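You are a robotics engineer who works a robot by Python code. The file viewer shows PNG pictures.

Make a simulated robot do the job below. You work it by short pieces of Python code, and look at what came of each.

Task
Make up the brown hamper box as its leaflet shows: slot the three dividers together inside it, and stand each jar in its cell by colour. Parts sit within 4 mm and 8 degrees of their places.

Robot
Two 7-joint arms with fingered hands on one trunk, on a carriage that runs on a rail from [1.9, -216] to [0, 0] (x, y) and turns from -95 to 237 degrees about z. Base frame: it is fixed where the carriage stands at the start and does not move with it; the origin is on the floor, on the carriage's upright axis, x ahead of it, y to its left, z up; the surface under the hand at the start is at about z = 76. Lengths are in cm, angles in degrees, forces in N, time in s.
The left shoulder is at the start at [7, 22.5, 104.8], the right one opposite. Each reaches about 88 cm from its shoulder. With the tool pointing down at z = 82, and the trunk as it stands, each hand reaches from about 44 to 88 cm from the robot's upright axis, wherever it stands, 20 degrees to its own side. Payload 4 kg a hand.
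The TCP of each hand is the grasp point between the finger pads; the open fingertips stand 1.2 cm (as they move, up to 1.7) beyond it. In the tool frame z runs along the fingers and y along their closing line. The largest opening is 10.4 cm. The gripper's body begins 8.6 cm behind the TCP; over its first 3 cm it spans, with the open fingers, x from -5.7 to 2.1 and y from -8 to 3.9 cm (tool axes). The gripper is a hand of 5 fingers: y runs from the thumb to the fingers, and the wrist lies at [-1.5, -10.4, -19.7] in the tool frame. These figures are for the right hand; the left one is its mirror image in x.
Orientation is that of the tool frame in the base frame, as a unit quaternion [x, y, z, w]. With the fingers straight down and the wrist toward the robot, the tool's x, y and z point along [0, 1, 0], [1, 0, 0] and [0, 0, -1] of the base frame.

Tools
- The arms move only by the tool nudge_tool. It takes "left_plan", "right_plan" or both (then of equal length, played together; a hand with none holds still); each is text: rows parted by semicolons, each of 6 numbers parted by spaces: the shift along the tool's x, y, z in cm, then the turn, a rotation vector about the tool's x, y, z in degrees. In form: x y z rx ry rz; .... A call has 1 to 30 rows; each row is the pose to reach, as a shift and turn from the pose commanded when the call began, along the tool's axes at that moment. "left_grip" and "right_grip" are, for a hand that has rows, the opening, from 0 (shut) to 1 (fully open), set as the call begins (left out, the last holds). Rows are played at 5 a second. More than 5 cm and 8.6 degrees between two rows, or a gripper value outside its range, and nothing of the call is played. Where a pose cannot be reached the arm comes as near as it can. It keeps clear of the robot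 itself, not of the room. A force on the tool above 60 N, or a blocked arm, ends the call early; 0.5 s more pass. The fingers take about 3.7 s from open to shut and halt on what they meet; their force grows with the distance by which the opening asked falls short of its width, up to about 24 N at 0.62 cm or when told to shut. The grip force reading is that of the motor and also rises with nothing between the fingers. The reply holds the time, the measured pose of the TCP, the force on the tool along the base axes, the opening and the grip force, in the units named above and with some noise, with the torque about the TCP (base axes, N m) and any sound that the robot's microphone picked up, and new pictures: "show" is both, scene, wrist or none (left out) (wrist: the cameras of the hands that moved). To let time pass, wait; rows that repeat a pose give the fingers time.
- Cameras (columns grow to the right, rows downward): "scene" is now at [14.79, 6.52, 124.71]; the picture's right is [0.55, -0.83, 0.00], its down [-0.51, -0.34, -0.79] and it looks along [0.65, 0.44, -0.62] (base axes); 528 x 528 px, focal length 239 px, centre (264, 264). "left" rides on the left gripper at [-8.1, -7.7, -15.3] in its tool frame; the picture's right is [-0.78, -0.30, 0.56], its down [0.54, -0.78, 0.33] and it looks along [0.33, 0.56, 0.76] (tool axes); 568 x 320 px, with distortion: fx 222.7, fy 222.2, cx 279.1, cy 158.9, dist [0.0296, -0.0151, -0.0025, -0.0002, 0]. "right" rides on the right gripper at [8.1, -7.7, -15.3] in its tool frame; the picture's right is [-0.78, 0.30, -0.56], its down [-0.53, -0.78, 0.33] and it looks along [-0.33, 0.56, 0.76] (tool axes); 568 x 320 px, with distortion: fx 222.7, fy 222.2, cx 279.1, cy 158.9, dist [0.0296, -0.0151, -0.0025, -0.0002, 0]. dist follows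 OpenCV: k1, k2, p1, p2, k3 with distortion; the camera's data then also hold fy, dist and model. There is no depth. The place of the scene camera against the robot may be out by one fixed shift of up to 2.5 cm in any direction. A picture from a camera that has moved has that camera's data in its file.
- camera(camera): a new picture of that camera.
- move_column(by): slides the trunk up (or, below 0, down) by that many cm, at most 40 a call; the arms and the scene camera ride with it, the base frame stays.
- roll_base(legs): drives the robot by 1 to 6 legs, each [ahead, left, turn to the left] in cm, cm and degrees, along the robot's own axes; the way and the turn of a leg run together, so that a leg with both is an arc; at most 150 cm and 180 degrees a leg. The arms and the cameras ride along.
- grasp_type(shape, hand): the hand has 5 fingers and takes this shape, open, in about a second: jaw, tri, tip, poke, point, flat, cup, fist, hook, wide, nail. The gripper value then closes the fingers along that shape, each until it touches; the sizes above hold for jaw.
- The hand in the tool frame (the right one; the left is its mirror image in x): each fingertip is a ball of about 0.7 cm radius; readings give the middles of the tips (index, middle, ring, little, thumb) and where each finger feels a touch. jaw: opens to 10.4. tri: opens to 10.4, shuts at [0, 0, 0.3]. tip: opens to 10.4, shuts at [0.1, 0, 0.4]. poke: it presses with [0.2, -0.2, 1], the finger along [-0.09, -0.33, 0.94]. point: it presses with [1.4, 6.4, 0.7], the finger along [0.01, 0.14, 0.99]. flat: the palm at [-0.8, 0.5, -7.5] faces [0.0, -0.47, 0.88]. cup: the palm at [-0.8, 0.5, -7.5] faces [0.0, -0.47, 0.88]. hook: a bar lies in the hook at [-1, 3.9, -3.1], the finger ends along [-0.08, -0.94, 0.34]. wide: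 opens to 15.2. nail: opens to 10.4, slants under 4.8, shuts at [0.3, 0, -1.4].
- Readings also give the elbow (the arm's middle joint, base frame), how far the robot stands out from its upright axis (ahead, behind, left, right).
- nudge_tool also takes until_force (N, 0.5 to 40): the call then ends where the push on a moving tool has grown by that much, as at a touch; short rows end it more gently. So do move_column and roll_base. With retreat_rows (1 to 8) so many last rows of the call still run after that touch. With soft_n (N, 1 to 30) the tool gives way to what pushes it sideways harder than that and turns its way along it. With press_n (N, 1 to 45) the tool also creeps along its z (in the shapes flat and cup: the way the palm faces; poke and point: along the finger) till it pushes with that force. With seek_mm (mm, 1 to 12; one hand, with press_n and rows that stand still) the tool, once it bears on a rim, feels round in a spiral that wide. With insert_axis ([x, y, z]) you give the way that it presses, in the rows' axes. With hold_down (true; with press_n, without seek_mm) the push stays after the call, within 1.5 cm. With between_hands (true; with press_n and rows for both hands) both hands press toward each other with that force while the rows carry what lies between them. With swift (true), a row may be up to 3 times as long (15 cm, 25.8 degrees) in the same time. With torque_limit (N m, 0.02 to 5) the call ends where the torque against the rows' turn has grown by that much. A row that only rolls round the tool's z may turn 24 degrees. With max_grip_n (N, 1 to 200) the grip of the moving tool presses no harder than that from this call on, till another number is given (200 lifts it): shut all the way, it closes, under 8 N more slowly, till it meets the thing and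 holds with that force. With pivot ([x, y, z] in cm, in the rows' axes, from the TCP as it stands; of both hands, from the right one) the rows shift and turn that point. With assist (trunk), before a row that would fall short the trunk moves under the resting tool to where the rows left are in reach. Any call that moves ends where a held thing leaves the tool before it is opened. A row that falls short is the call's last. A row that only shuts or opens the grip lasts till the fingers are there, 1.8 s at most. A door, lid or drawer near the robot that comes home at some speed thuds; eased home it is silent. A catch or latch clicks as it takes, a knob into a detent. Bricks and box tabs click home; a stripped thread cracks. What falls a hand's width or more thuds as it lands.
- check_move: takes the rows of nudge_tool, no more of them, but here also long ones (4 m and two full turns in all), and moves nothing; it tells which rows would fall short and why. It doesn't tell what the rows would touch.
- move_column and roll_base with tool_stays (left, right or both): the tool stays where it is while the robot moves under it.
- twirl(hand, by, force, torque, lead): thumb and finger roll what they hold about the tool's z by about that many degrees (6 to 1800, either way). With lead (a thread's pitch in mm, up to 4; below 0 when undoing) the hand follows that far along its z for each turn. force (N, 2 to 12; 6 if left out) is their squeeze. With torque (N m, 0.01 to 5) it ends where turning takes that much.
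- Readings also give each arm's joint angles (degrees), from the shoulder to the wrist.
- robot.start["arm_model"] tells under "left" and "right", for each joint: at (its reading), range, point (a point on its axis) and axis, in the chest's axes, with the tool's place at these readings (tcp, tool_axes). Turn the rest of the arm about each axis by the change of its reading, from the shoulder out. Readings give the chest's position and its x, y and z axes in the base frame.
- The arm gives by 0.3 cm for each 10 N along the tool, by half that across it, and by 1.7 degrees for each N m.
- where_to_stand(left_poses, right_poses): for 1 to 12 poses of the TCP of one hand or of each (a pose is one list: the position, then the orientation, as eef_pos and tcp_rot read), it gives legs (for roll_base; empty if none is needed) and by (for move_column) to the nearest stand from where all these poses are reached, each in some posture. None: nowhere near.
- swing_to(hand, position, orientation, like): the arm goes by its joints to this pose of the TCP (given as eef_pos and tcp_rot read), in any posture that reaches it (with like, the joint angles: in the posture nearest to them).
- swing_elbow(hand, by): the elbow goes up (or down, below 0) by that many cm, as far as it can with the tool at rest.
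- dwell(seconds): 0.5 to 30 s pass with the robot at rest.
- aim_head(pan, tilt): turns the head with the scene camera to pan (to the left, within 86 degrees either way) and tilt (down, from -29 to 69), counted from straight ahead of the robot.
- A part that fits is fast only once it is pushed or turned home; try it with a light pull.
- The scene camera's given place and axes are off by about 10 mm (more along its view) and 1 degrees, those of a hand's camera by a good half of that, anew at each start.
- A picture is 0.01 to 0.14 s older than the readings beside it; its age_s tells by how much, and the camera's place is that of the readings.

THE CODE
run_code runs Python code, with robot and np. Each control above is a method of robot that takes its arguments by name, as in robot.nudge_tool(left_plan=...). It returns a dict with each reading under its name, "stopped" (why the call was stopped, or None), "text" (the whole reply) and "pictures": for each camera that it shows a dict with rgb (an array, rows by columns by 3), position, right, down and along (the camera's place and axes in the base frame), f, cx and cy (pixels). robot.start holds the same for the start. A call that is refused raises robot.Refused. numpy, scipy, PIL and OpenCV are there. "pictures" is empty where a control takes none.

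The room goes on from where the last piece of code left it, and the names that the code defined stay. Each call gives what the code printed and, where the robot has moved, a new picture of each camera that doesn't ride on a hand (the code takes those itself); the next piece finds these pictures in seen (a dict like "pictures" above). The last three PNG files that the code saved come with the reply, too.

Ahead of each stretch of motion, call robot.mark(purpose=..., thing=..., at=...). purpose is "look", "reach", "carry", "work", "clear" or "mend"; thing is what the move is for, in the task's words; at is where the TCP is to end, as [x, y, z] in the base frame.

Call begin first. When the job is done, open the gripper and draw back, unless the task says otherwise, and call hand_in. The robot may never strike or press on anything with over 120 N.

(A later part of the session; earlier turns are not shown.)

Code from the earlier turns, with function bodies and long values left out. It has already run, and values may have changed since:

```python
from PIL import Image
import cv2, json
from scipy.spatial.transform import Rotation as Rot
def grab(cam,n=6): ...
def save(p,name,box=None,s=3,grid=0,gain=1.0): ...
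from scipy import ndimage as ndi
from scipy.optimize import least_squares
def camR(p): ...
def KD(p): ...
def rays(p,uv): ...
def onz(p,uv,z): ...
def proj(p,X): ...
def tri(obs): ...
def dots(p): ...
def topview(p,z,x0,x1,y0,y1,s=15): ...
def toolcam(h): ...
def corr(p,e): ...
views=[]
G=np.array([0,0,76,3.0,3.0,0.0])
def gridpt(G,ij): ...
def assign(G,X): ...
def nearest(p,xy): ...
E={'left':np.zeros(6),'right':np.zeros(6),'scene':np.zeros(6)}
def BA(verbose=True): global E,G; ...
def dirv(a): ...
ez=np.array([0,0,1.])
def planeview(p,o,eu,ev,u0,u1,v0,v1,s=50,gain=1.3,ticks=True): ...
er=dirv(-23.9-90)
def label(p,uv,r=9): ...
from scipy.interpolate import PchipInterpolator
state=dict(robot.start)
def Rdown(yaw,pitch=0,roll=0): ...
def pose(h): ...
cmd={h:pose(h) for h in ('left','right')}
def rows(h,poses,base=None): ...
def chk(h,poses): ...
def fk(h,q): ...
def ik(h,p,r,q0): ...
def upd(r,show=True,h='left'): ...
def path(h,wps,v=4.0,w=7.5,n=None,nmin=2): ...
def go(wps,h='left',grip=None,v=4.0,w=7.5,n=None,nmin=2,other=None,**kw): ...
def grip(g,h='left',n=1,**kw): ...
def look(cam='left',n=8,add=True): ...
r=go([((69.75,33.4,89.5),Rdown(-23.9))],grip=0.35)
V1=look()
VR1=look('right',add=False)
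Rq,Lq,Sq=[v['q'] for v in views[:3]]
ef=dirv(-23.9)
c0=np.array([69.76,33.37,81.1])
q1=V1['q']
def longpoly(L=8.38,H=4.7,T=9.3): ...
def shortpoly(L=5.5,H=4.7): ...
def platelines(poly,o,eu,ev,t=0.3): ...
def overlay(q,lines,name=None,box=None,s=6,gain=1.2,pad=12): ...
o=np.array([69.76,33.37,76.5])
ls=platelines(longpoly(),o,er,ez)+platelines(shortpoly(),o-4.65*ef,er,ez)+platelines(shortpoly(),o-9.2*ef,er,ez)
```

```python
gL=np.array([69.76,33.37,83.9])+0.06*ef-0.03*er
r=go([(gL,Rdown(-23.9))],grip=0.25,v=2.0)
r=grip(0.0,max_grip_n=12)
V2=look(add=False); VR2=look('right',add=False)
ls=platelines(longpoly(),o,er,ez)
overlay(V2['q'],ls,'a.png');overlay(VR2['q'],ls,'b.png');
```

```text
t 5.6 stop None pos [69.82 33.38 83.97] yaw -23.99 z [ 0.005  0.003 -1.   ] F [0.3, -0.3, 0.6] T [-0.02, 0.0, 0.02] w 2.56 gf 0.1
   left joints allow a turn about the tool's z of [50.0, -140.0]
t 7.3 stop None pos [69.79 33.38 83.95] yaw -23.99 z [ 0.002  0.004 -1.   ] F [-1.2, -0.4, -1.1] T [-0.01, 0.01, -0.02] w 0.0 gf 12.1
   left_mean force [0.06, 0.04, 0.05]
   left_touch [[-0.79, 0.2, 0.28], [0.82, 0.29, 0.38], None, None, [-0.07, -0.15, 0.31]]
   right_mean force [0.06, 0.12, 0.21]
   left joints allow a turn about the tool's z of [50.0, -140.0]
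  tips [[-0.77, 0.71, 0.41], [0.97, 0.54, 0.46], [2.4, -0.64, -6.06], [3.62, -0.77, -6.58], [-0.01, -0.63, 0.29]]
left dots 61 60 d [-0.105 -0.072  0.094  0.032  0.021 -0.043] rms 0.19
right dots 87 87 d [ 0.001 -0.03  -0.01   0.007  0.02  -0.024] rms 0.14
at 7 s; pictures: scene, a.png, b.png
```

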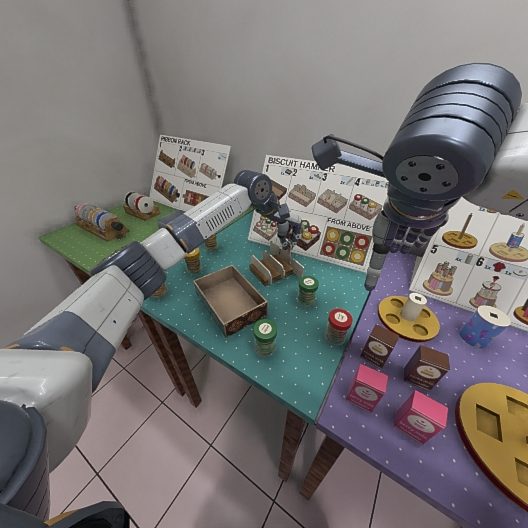

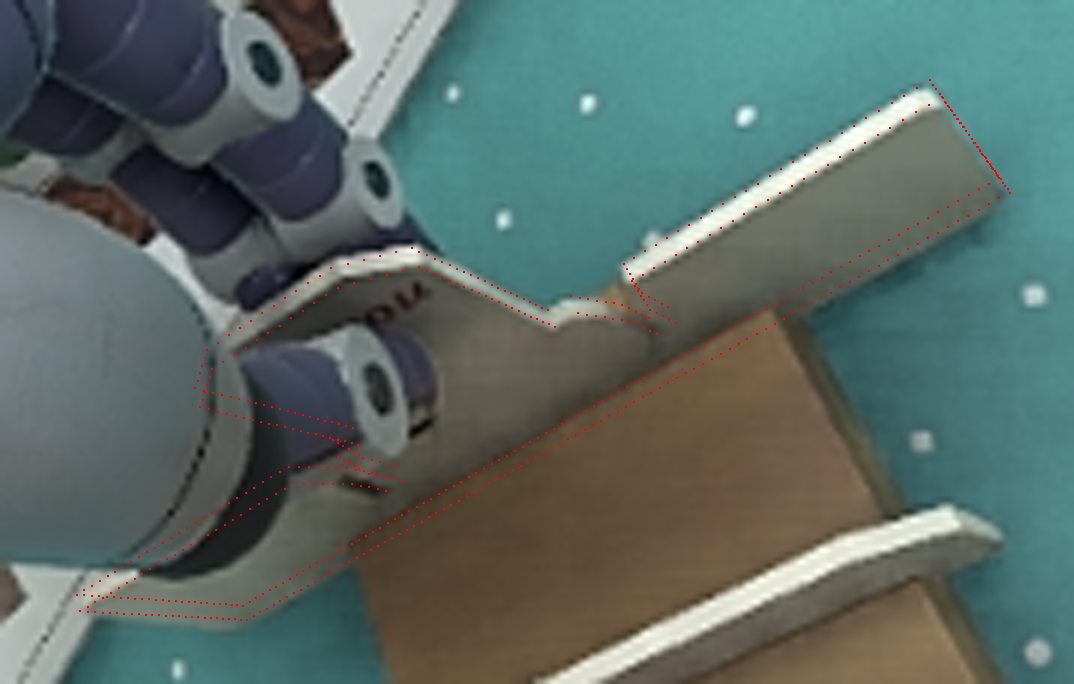

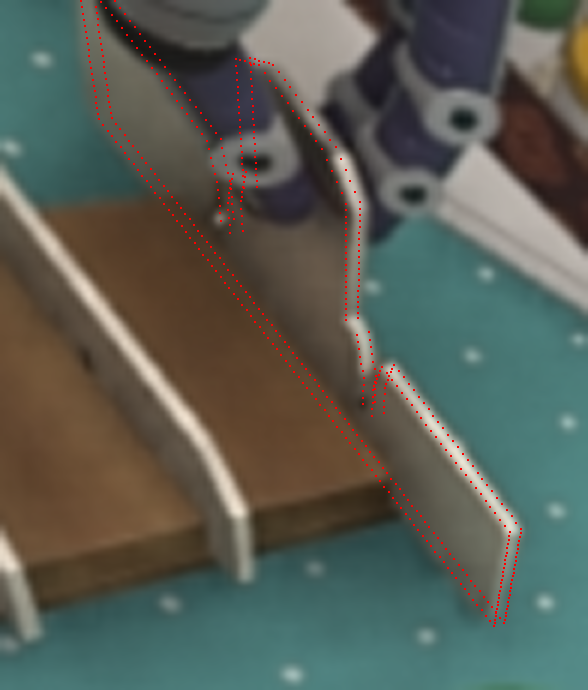

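```python
robot.mark(purpose='carry',thing='long divider',at=[47.55,37.8,83.7])
R1=Rdown(-23.9)
r=go([(gL+[0,0,2],R1),(gL+[0,0,5.5],R1),(gL+[-3,0.6,7.3],R1),((51,37.1,91),Rdown(-22.1)),((47.55,37.8,89.7),Rdown(-22.1))],v=2.8)
print(state['left_fingertips'])
V3=look(); VS3=look('scene',add=False)
save(V3['p'],'l.png',None,2)
```

```text
t 10.5 stop None pos [47.53 37.82 89.64] yaw -22.02 z [ 0.002  0.001 -1.   ] F [0.0, -0.1, -0.1] T [0.02, -0.01, -0.04] w 0.0 gf 12.4
   left_touch [[-0.78, 0.17, 0.32], [0.94, 0.16, 0.43], None, None, [0.05, -0.09, 0.34]]
   left joints allow a turn about the tool's z of [180.0, -80.0]
[[-0.77, 0.71, 0.41], [0.95, 0.6, 0.47], [2.57, -0.38, -6.55], [3.79, -0.61, -7.13], [-0.02, -0.65, 0.32]]
left dots 101 99 d [-0.071 -0.028 -0.073  0.025 -0.02   0.047] rms 0.18
scene dots 93 91 d [-0.014 -0.025 -0.017 -0.022  0.007 -0.018] rms 0.21
at 10 s; pictures: scene, l.png
```

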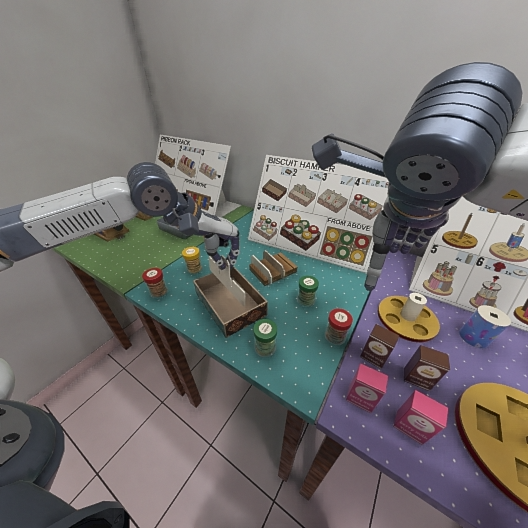

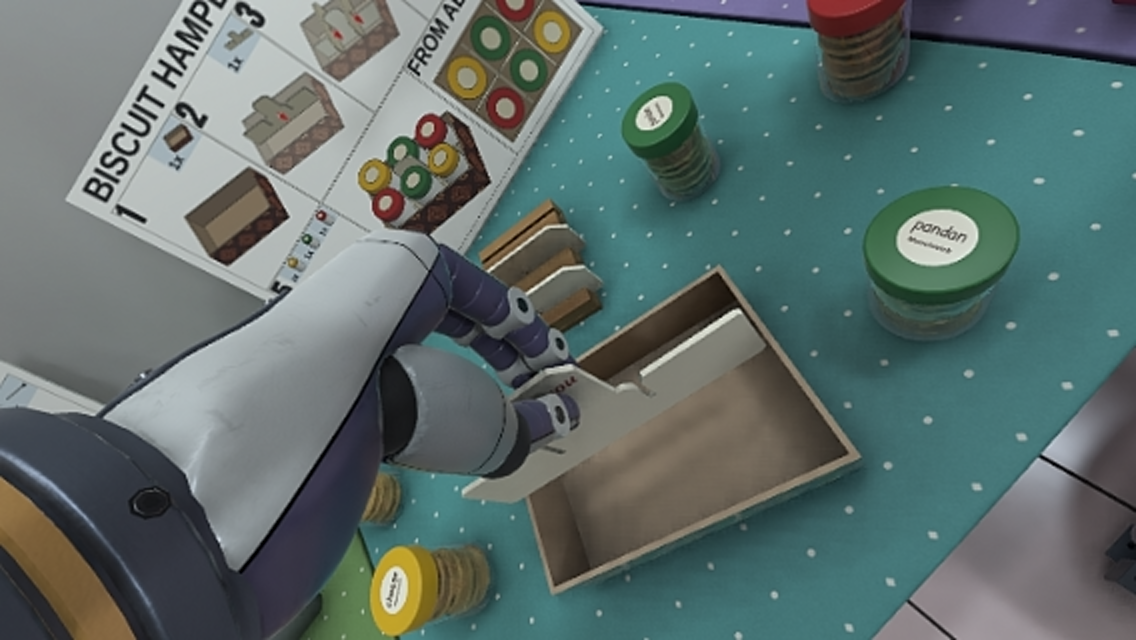

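```python
views.append(V2); BA()
Rq,Lq,Sq=[v['q'] for v in views[:3]]
def edgefit(model,x0,sig,qs,win=(2.5,1.5,1.2,1.0),step=0.25,thr=5,verbose=True):
    # model(x,k) -> list of (A,B) segments visible in view k
    x=np.array(x0,float); x0=x.copy(); sig=np.array(sig,float)
    segs0=[model(x,k) for k in range(len(qs))]
    ts=[[np.linspace(0.12,0.88,max(2,int(np.linalg.norm(np.array(a)-b)/step))) if np.linalg.norm(np.array(a)-b)<6 else np.linspace(0.05,0.95,int(np.linalg.norm(np.array(a)-b)/step)) for a,b in s] for s in segs0]
    def samp(x,k):
        P=[];T=[]
        for (a,b),t in zip(model(x,k),ts[k]):
            a=np.array(a);b=np.array(b); P.append(a+t[:,None]*(b-a)); T.append(np.tile((b-a)/np.linalg.norm(b-a),(len(t),1)))
        return np.vstack(P),np.vstack(T)
    for w in win:
        obs=[]
        for k,q in enumerate(qs):
            P,T=samp(x,k); u=proj(q,P); t=proj(q,P+0.05*T)-u; t/=np.linalg.norm(t,axis=1,keepdims=True); n=np.c_[-t[:,1],t[:,0]]
            off=np.arange(-w-0.5,w+0.501,0.05); U=(u[:,None,:]+off[None,:,None]*n[:,None,:])
            img=np.asarray(q['rgb'],np.float32)
            I=np.mean([np.stack([ndi.map_coordinates(img[...,c],[U[...,1]+a*t[:,None,1],U[...,0]+a*t[:,None,0]],order=3,mode='nearest') for c in range(3)],-1) for a in (-0.7,0,0.7)],0)
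            g=np.linalg.norm(I[:,20:]-I[:,:-20],axis=2); oo=off[10:-10]; j=g.argmax(1)
            H,W=img.shape[:2]
            ok=(g.max(1)>thr*1.7)&(j>0)&(j<len(oo)-1)&(u[:,0]>2)&(u[:,1]>2)&(u[:,0]<W-3)&(u[:,1]<H-3)
            if q.get('mask') is not None: ok&=~q['mask'][np.clip(u[:,1].round().astype(int),0,H-1),np.clip(u[:,0].round().astype(int),0,W-1)]
            obs.append((ok,u+oo[j][:,None]*n,n))
        def f(x):
            r=[(x-x0)/sig]
            for k,q in enumerate(qs):
                ok,e,n=obs[k]; r.append((((proj(q,samp(x,k)[0])-e)*n).sum(1))[ok]/0.3)
            return np.concatenate(r)
        s=least_squares(f,x,loss='cauchy',x_scale=sig); x=s.x
    if verbose:
        sd=np.sqrt(np.abs(np.diag(np.linalg.pinv(s.jac.T@s.jac))))
        print('fit',x,'\n sd',sd,'n',[int(o[0].sum()) for o in obs],'med px %.2f'%(0.3*np.median(np.abs(s.fun[len(x):]))))
    return x
def handmask(extra=None):
    m=np.zeros((320,568),np.uint8)
    cv2.fillPoly(m,[np.array([(0,200),(50,200),(140,140),(185,110),(222,112),(265,140),(290,170),(293,182),(270,180),(255,192),(292,193),(293,214),(268,224),(262,238),(245,243),(195,238),(165,320),(0,320)],np.int32)],1)
    return m>0
def boxmodel(x,k=0):
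    c=np.array([x[0],x[1],x[3]]); f=dirv(x[2]); r=dirv(x[2]-90); out=[]
    for a,b in ((x[4],x[5]),(x[4]-x[6],x[5]-x[6])):
        C=[c+a*r+b*f,c-a*r+b*f,c-a*r-b*f,c+a*r-b*f]; out+=[(C[i],C[(i+1)%4]) for i in range(4)]
    return out
V3['q']['mask']=handmask()
BX=edgefit(boxmodel,[47.55,37.8,-22.1,80.9,8.8,5.95,0.3],[1,1,3,1,1,1,.2],[V3['q'],Lq,Sq],win=(1.3,1.0,0.8,0.7))
overlay(V3['q'],boxmodel(BX),'a.png',s=5)
def frame(x):
    # x: origin(3), yaw of normal, lean (top toward +normal), roll (right end up)
    f=dirv(x[3]); r=dirv(x[3]-90); M=Rot.from_rotvec(-r*np.radians(x[4]))*Rot.from_rotvec(-f*np.radians(x[5]))
    return np.array(x[:3]),M.apply(r),M.apply(ez),M.apply(f)
def plateedges(poly,o,eu,ev,t,cam,minlen=0.8):
    n=np.cross(eu,ev); s=np.sign(n@(cam-o)); P=np.array([o+a*eu+b*ev for a,b in poly]); out=[]
    return P,n,s
def platemodel(polyf,x0,qs,skip=()):
    sel=[]
    for k,q in enumerate(qs):
        o,eu,ev,n=frame(x0); poly=polyf(*x0[7:]); P=np.array([o+a*eu+b*ev for a,b in poly]); s=np.sign(n@(q['position']-o)); L=[]
        for i in range(len(P)):
            a,b=P[i],P[(i+1)%len(P)]
            if np.linalg.norm(a-b)<0.9 or i in skip: continue
            d=b-a; out=(d@ev)*eu-(d@eu)*ev
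            L.append((i,s))
            if out@(q['position']-a)/np.linalg.norm(out)/np.linalg.norm(q['position']-a)>0.25: L.append((i,-s))
        sel.append(L)
    def model(x,k):
        o,eu,ev,n=frame(x); poly=polyf(*x[7:]); P=np.array([o+a*eu+b*ev for a,b in poly])
        return [(P[i]+s*n*x[6]/2,P[(i+1)%len(P)]+s*n*x[6]/2) for i,s in sel[k]]
    return model
def longp(L=8.38,H=4.6,T=9.2,tw=1.95,tt=1.1,tc=0.7,sc=2.85):
    r=[(L,0),(L,H),(sc+0.45,H),(sc+0.18,H-1.3),(sc+0.18,H/2),(sc-0.18,H/2),(sc-0.18,H-1.3),(sc-0.45,H),(tw,H),(tw,T-tc),(tt,T)]
    return r+[(-a,b) for a,b in r[::-1]]
VS3['q']=corr(corr(VS3['p'],VS3['d']),E['scene'])
x0=np.array([47.5,37.8,82.2,-22,0,0,0.3,8.38,4.6,9.2,1.95,1.1,0.7])
qs=[V3['q'],VS3['q']]; sk=(2,3,4,5,6,14,15,16,17,18)
md=platemodel(longp,x0,qs,sk)
XL=edgefit(md,x0,[1,1,.2,3,3,3,.03,.05,.1,.2,.1,.2,.2],qs)
overlay(V3['q'],md(XL,0),'b.png'); overlay(VS3['q'],md(XL,1)+boxmodel(BX),'c.png',s=9);
```

```text
right 87 rms 0.1 [-0.006 -0.005 -0.007  0.011 -0.004 -0.004]
left 141 rms 0.12 [0.039 0.036 0.03  0.018 0.042 0.015]
scene 105 rms 0.16 [ 0.001 -0.     0.001 -0.003  0.003  0.002]
left 67 rms 0.13 [ 0.027  0.001 -0.019 -0.092  0.027  0.004]
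left 99 rms 0.12 [-0.027 -0.009 -0.073  0.021 -0.026  0.037]
left 60 rms 0.14 [-0.039 -0.028  0.061  0.048 -0.031 -0.049]
G [56.029 25.349 75.97   3.002  2.977  0.479] [0.154 0.046 0.187 0.006 0.006 0.11 ]
left [ 0.12   0.158 -0.516  0.01   0.474  0.387] [0.07  0.071 0.207 0.082 0.068 0.096]
right [ 0.329 -0.259  0.09   0.288  0.398 -0.084] [0.082 0.088 0.199 0.138 0.134 0.129]
scene [ 0.927 -0.152  1.013 -0.315  0.33   0.211] [0.144 0.143 0.187 0.127 0.146 0.128]
fit [ 47.444  37.794 -21.618  80.951   8.802   6.016   0.325] 
 sd [0.007 0.004 0.023 0.014 0.005 0.004 0.003] n [360, 452, 369] med px 0.09
fit [ 46.798  37.414  82.605 -19.359   4.187   0.245   0.316   7.718   4.349   8.728   1.304   0.512   0.792] 
 sd [0.026 0.051 0.067 0.127 0.381 0.259 0.007 0.051 0.065 0.099 0.04  0.057 0.054] n [166, 170] med px 0.07
at 10 s; pictures: a.png, b.png, c.png
```

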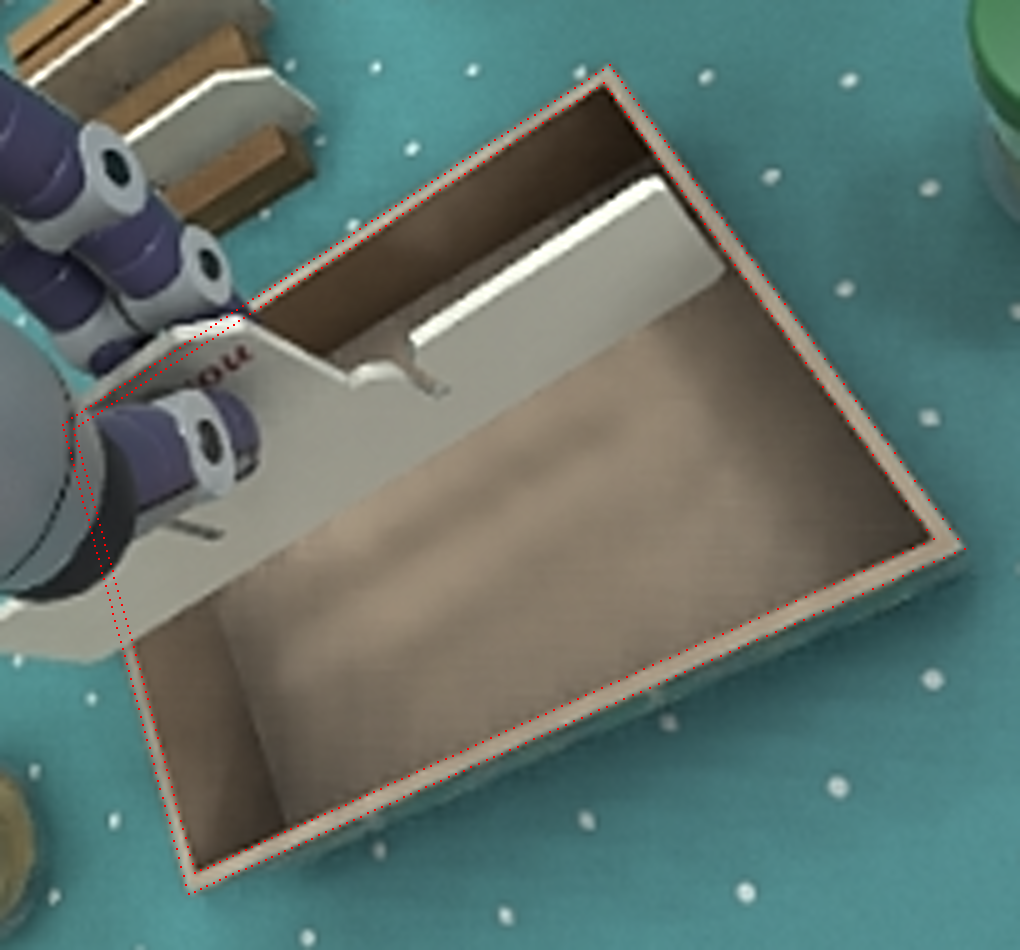

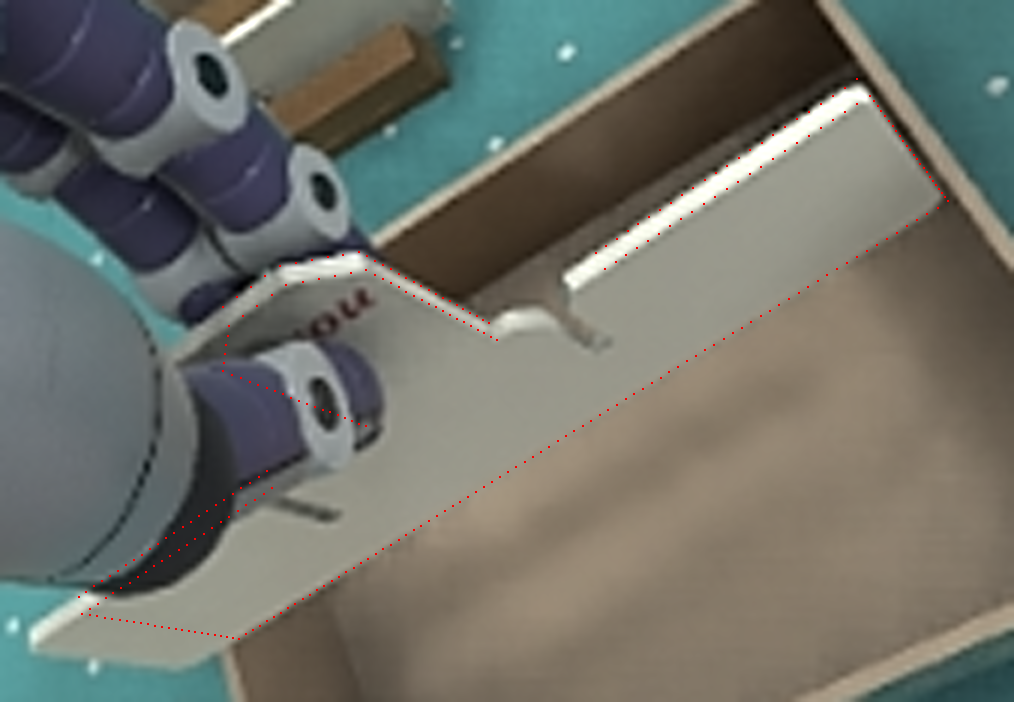

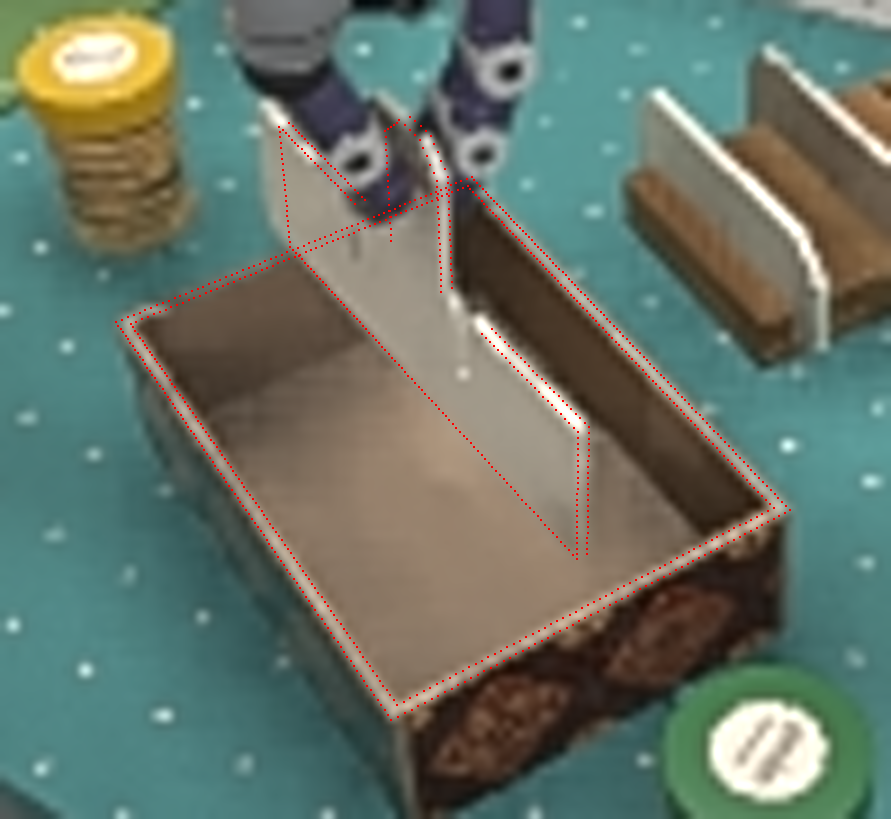

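```python
def edgefit(model,x0,sig,qs,win=(2.5,1.5,1.2,1.0),step=0.25,thr=5,verbose=True):
    x=np.array(x0,float); x0=x.copy(); sig=np.array(sig,float)
    segs0=[model(x,k) for k in range(len(qs))]
    ts=[[np.linspace(0.12,0.88,max(2,int(np.linalg.norm(np.array(a)-b)/step))) if np.linalg.norm(np.array(a)-b)<6 else np.linspace(0.05,0.95,int(np.linalg.norm(np.array(a)-b)/step)) for a,b in s] for s in segs0]
    co=[[ndi.spline_filter(np.asarray(q['rgb'],np.float64)[...,c]) for c in range(3)] for q in qs]
    def samp(x,k):
        P=[];T=[]
        for (a,b),t in zip(model(x,k),ts[k]):
            a=np.array(a);b=np.array(b); P.append(a+t[:,None]*(b-a)); T.append(np.tile((b-a)/np.linalg.norm(b-a),(len(t),1)))
        return np.vstack(P),np.vstack(T)
    for w in win:
        obs=[]
        for k,q in enumerate(qs):
            P,T=samp(x,k); u=proj(q,P); t=proj(q,P+0.05*T)-u; t/=np.linalg.norm(t,axis=1,keepdims=True); n=np.c_[-t[:,1],t[:,0]]
            off=np.arange(-w-0.5,w+0.501,0.05); U=(u[:,None,:]+off[None,:,None]*n[:,None,:])
            I=np.mean([np.stack([ndi.map_coordinates(co[k][c],[U[...,1]+a*t[:,None,1],U[...,0]+a*t[:,None,0]],order=3,mode='mirror',prefilter=False) for c in range(3)],-1) for a in (-0.7,0,0.7)],0)
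            g=np.linalg.norm(I[:,20:]-I[:,:-20],axis=2); oo=off[10:-10]; j=g.argmax(1)
            H,W=q['rgb'].shape[:2]
            ok=(g.max(1)>thr*1.7)&(j>0)&(j<len(oo)-1)&(u[:,0]>2)&(u[:,1]>2)&(u[:,0]<W-3)&(u[:,1]<H-3)
            if q.get('mask') is not None: ok&=~q['mask'][np.clip(u[:,1].round().astype(int),0,H-1),np.clip(u[:,0].round().astype(int),0,W-1)]
            obs.append((ok,u+oo[j][:,None]*n,n))
        def f(x):
            r=[(x-x0)/sig]
            for k,q in enumerate(qs):
                ok,e,n=obs[k]; z=(((proj(q,samp(x,k)[0])-e)*n).sum(1))[ok]/0.4
                r.append(0.6*np.sign(z)*np.sqrt(np.log1p(z*z)))
            return np.concatenate(r)
        s=least_squares(f,x,x_scale=sig); x=s.x
    if verbose:
        sd=np.sqrt(np.abs(np.diag(np.linalg.pinv(s.jac.T@s.jac))))
        print('fit',x,'\n sd',sd,'n',[int(o[0].sum()) for o in obs],'med px %.2f'%(0.4/0.6*np.median(np.abs(s.fun[len(x):]))))
    return x
def ptfit(x0,poly,obs,sig=(1,1,.3,5,5,5)):
    x0=np.array(x0,float)
    def f(x):
        o,eu,ev,n=frame(x); return np.concatenate([(proj(q,o+a*eu+b*ev+c*n)[0]-uv)/0.5 for q,(a,b,c),uv in obs]+[(x-x0[:6])/sig])
    s=least_squares(f,x0[:6]); print('pt',s.x,s.fun*0.5); return np.r_[s.x,x0[6:]]
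q3=V3['q']
x1=ptfit(x0,None,[(q3,(-8.36,4.6,-.15),(231.5,248)),(q3,(-8.36,0,-.15),(256.3,251.3)),(q3,(8.36,4.6,0),(369.5,154.8)),(q3,(8.36,0,-.15),(383,173))])
md=platemodel(longp,x1,qs,sk)
XL=edgefit(md,x1,[1,1,.2,3,3,3,.03,.05,.1,.2,.1,.2,.2],qs)
overlay(V3['q'],md(XL,0),'b.png'); overlay(VS3['q'],md(XL,1)+boxmodel(BX),'c.png',s=9);
o_,eu_,ev_,n_=frame(XL); p,Rt=pose('left'); print('in tool',Rt.inv().apply(o_+7.1*ev_-p))
```

```text
pt [ 47.181  38.072  82.179 -18.519   2.359  -1.449] [-1.06   0.159  1.38  -0.332  0.493 -0.305 -0.715  0.471 -0.159  0.136 -0.035  0.348  0.236 -0.145]
fit [ 47.138  38.092  82.331 -18.774   2.966  -1.085   0.309   8.42    4.602   9.103   1.909   1.116   0.787] 
 sd [0.037 0.026 0.081 0.157 0.342 0.338 0.013 0.036 0.063 0.097 0.04  0.091 0.089] n [185, 202] med px 0.09
in tool [-0.009 -0.091  0.22 ]
at 10 s; pictures: b.png, c.png
```

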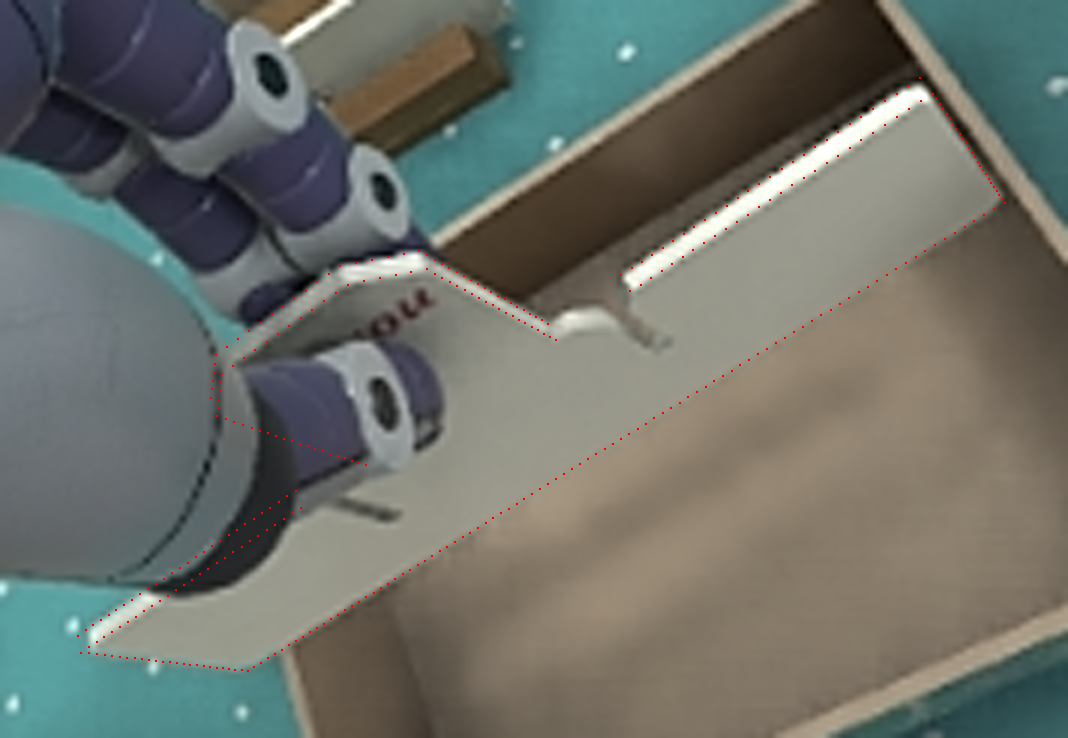

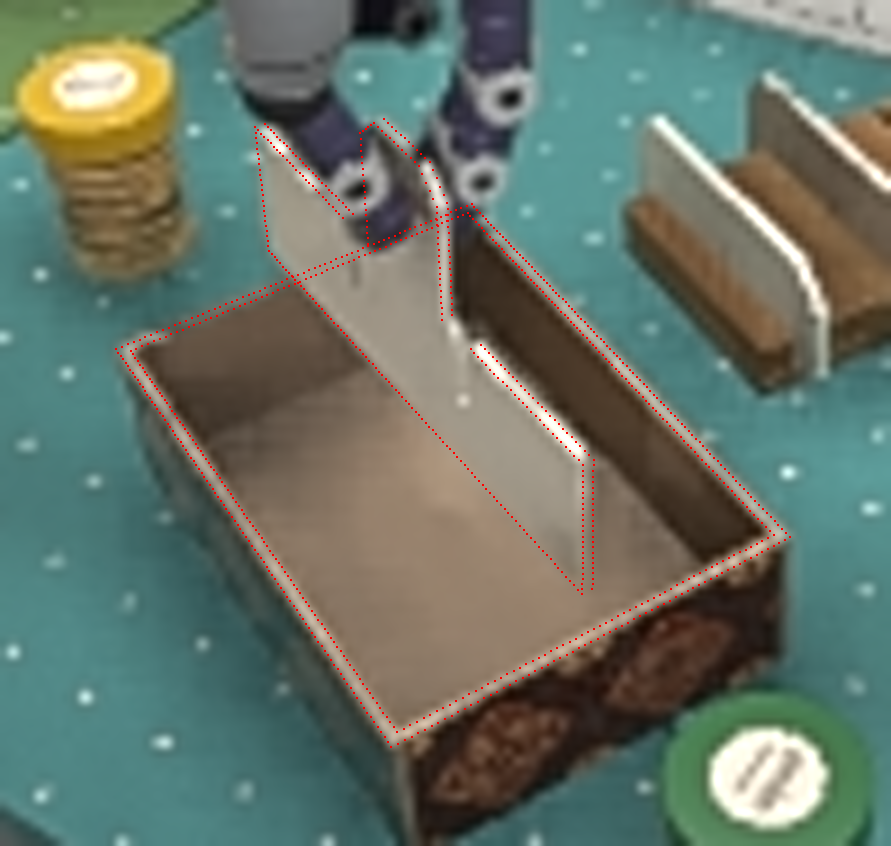

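```python
def objR(x):
    o,eu,ev,n=frame(x); return Rot.from_matrix(np.array([eu,n,ev]).T)
def toolfor(xm,xt):
    dR=objR(xt)*objR(xm).inv(); p,r=cmd['left']
    return np.array(xt[:3])+dR.apply(p-np.array(xm[:3])), dR*r
tgt=np.r_[BX[0],BX[1],81.35,BX[2],0,0,XL[6:]]
r=go([toolfor(XL,tgt)],n=3)
def measL(x0,name='b.png'):
    V=look(add=False); S=look('scene',add=False); V['q']['mask']=handmask(); qs=[V['q'],S['q']]
    md=platemodel(longp,x0,qs,sk)
    X=edgefit(md,x0,[1,1,.15,3,3,3,.02,.03,.05,.1,.05,.1,.1],qs)
    b=edgefit(boxmodel,BX,[1,1,3,.02,.02,.02,.01],qs,win=(1.3,1.0,0.8))
    overlay(V['q'],md(X,0)+boxmodel(b),name,s=5); overlay(S['q'],md(X,1)+boxmodel(b),'c.png',s=9)
    d=X[:3]-[b[0],b[1],0]; print('rel box: right %.3f fwd %.3f yaw %.2f'%(d@dirv(b[2]-90),d@dirv(b[2]),X[3]-b[2]))
    return X,b,V,S
XL2,b2,V4,S4=measL(tgt)
```

```text
t 11.5 stop None pos [47.57 37.7  88.64] yaw -24.88 z [ 0.041 -0.038 -0.998] F [0.3, -0.1, 0.6] T [0.0, -0.02, -0.02] w 0.0 gf 11.7
   left_touch [[-0.86, 0.24, 0.31], [0.91, 0.03, 0.38], None, None, [0.06, -0.14, 0.29]]
   left joints allow a turn about the tool's z of [180.0, -160.0]
left dots 102 100 d [ 0.012 -0.132 -0.072 -0.053 -0.071 -0.158] rms 0.17
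scene dots 93 91 d [-0.012 -0.021 -0.013 -0.021  0.001 -0.018] rms 0.21
fit [ 47.394  37.71   81.401 -21.593   0.198   0.26    0.309   8.426   4.598   9.114   1.92    1.125   0.792] 
 sd [0.03  0.021 0.059 0.129 0.234 0.268 0.012 0.024 0.039 0.061 0.032 0.07  0.07 ] n [155, 191] med px 0.09
fit [ 47.445  37.795 -21.62   80.947   8.804   6.013   0.321] 
 sd [0.01  0.008 0.05  0.016 0.009 0.007 0.006] n [348, 332] med px 0.10
rel box: right 0.097 fwd -0.016 yaw 0.03
at 12 s; pictures: scene, b.png, c.png
```

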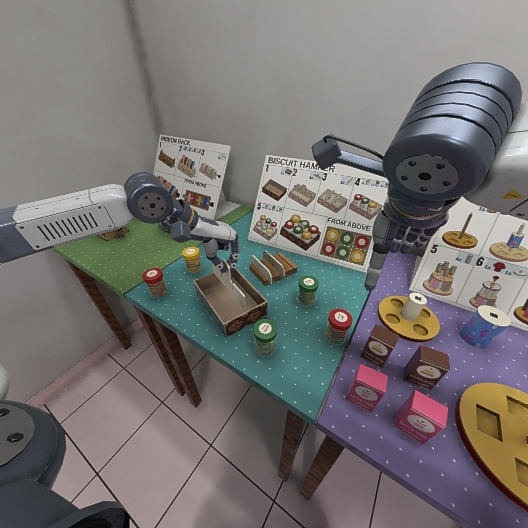

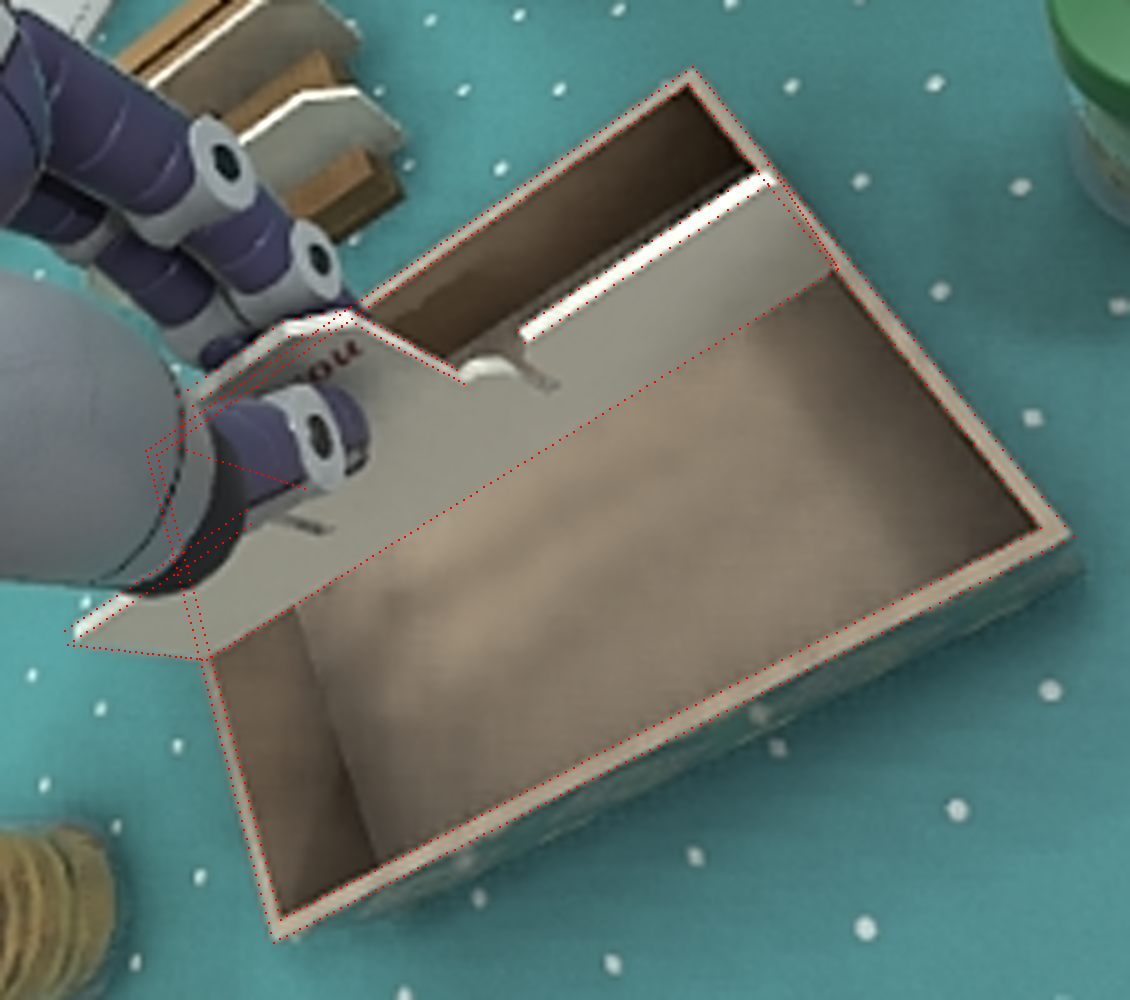

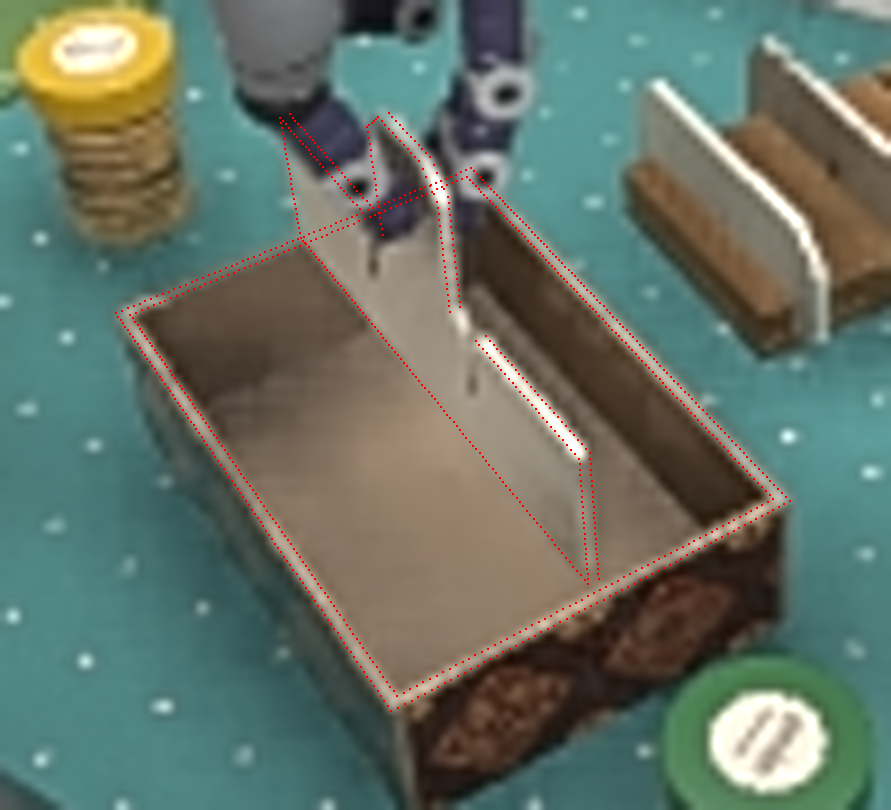

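```python
bf=dirv(BX[2]); br=dirv(BX[2]-90)
def tL(z): return np.r_[BX[0]-0.015*br[0],BX[1]-0.015*br[1],z,BX[2],0.05,0.1,XL[6:]]
ps=[toolfor(XL2,tL(z)) for z in (81.35,81.2,81.0,80.8,80.5,80.0,79.5,79.0,78.5,78.0,77.5,77.1,76.8,76.6,76.45,76.35,76.25)]
def play(ps,**kw):
    r=upd(robot.nudge_tool(left_plan=rows('left',ps),**kw))
    if r['stopped'] or np.linalg.norm(pose('left')[0]-ps[-1][0])>0.3: cmd['left']=pose('left'); print('  cmd reset; wanted',ps[-1][0])
    else: cmd['left']=ps[-1]
    return r
r=play(ps,until_force=3)
x=tL(XL2[2]+state['left_eef_pos'][2]-88.64)
XL3,b3,V5,S5=measL(x)
```

```text
t 15.3 stop None pos [47.64 37.71 83.48] yaw -24.89 z [ 0.049 -0.033 -0.998] F [-0.9, -0.4, -0.6] T [0.0, 0.01, 0.02] w 0.0 gf 12.0
   left_touch [[-0.8, 0.25, 0.3], [0.87, 0.03, 0.35], None, None, [0.08, -0.25, 0.36]]
   left joints allow a turn about the tool's z of [180.0, -150.0]
left dots 88 78 d [ 0.078  0.059 -0.067 -0.031 -0.02   0.119] rms 0.20
scene dots 95 92 d [-0.018 -0.021 -0.004 -0.023  0.018 -0.012] rms 0.19
fit [ 47.492  37.864  76.252 -21.794  -0.552  -0.505   0.319   8.461   4.585   9.122   1.874   1.113   0.796] 
 sd [0.033 0.024 0.061 0.139 0.237 0.292 0.012 0.024 0.039 0.063 0.031 0.071 0.071] n [162, 221] med px 0.12
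fit [ 47.49   37.911 -21.628  80.949   8.8     6.013   0.32 ] 
 sd [0.011 0.008 0.044 0.015 0.009 0.007 0.005] n [341, 361] med px 0.10
rel box: right 0.043 fwd 0.020 yaw -0.17
at 15 s; pictures: scene, b.png, c.png
```

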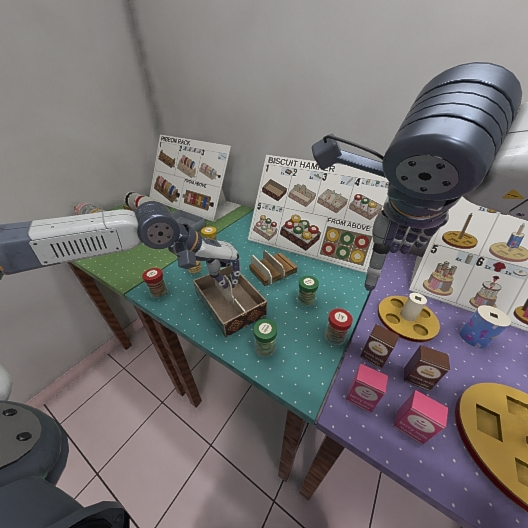

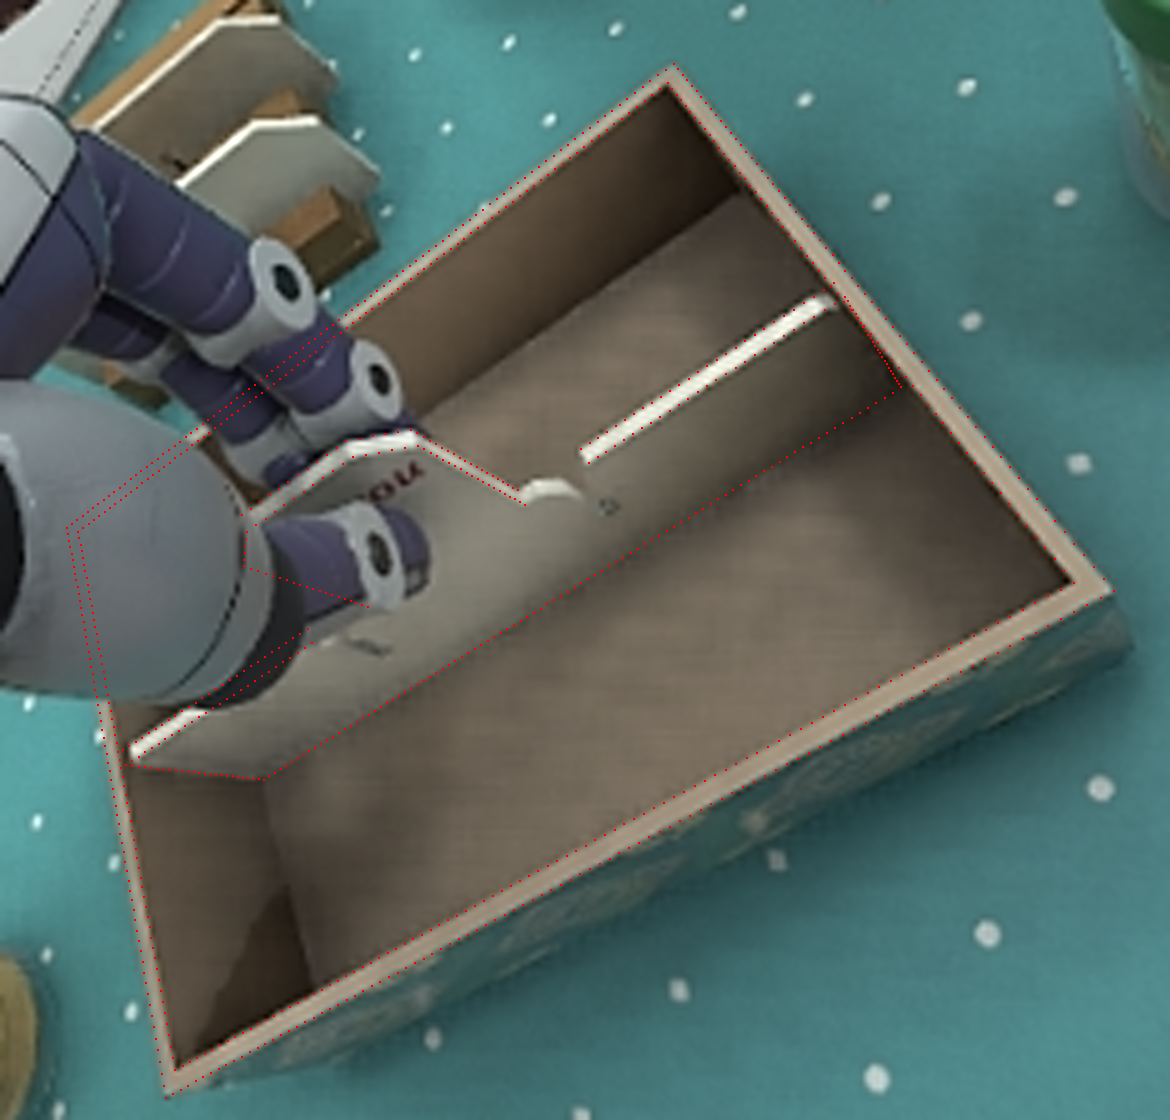

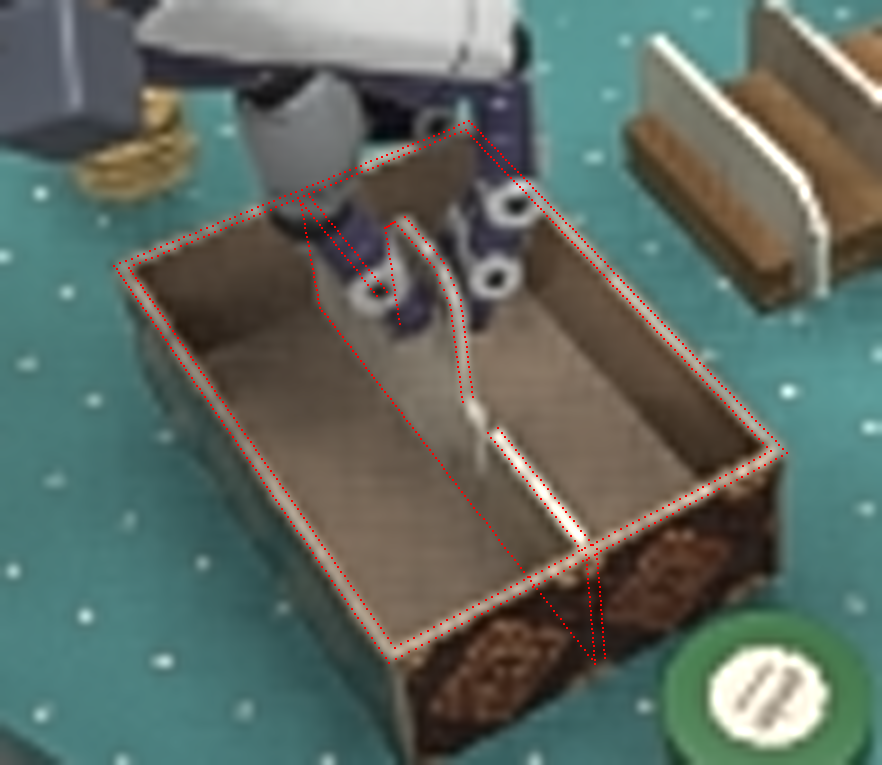

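```python
BX=b3.copy()
def tL(z): return np.r_[XL3[0],XL3[1],z,XL3[3]+0.1,XL3[4]+0.35,XL3[5]+0.2,XL3[6:]]
r=play([toolfor(XL3,tL(z)) for z in (76.22,76.18,76.14,76.1,76.06,76.02)],until_force=1.5)
XL4,b4,V6,S6=measL(tL(76.25))
```

```text
t 16.6 stop stopped in row 4 (left hand): the force on the tool changed by as much as was asked; the commanded pose now lies on the row's line, as far along as the tool got pos [47.45 37.7  83.46] yaw -24.88 z [ 0.039 -0.039 -0.998] F [0.0, 0.7, 1.2] T [0.04, 0.02, -0.03] w 0.0 gf 12.5
   left_touch [[-0.77, 0.24, 0.26], [0.97, 0.09, 0.4], None, None, [0.15, -0.21, 0.42]]
   left joints allow a turn about the tool's z of [180.0, -150.0]
   stopped in row 4 (left hand) the force on the tool changed by as much as was asked; the commanded pose now lies on the row's line, as far along as the tool got
  cmd reset; wanted [47.62  37.845 83.353]
left dots 89 80 d [ 0.059 -0.089 -0.054  0.022 -0.023  0.076] rms 0.19
scene dots 96 93 d [-0.017 -0.015 -0.003 -0.02   0.018 -0.006] rms 0.19
fit [ 47.491  37.85   76.192 -22.059   0.262  -0.649   0.325   8.482   4.582   9.103   1.888   1.118   0.794] 
 sd [0.03  0.022 0.058 0.133 0.233 0.286 0.012 0.024 0.039 0.063 0.032 0.073 0.071] n [172, 227] med px 0.13
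fit [ 47.49   37.917 -21.631  80.949   8.798   6.012   0.318] 
 sd [0.011 0.007 0.043 0.015 0.009 0.007 0.005] n [342, 360] med px 0.09
rel box: right 0.062 fwd 0.025 yaw -0.43
at 17 s; pictures: scene, b.png, c.png
```

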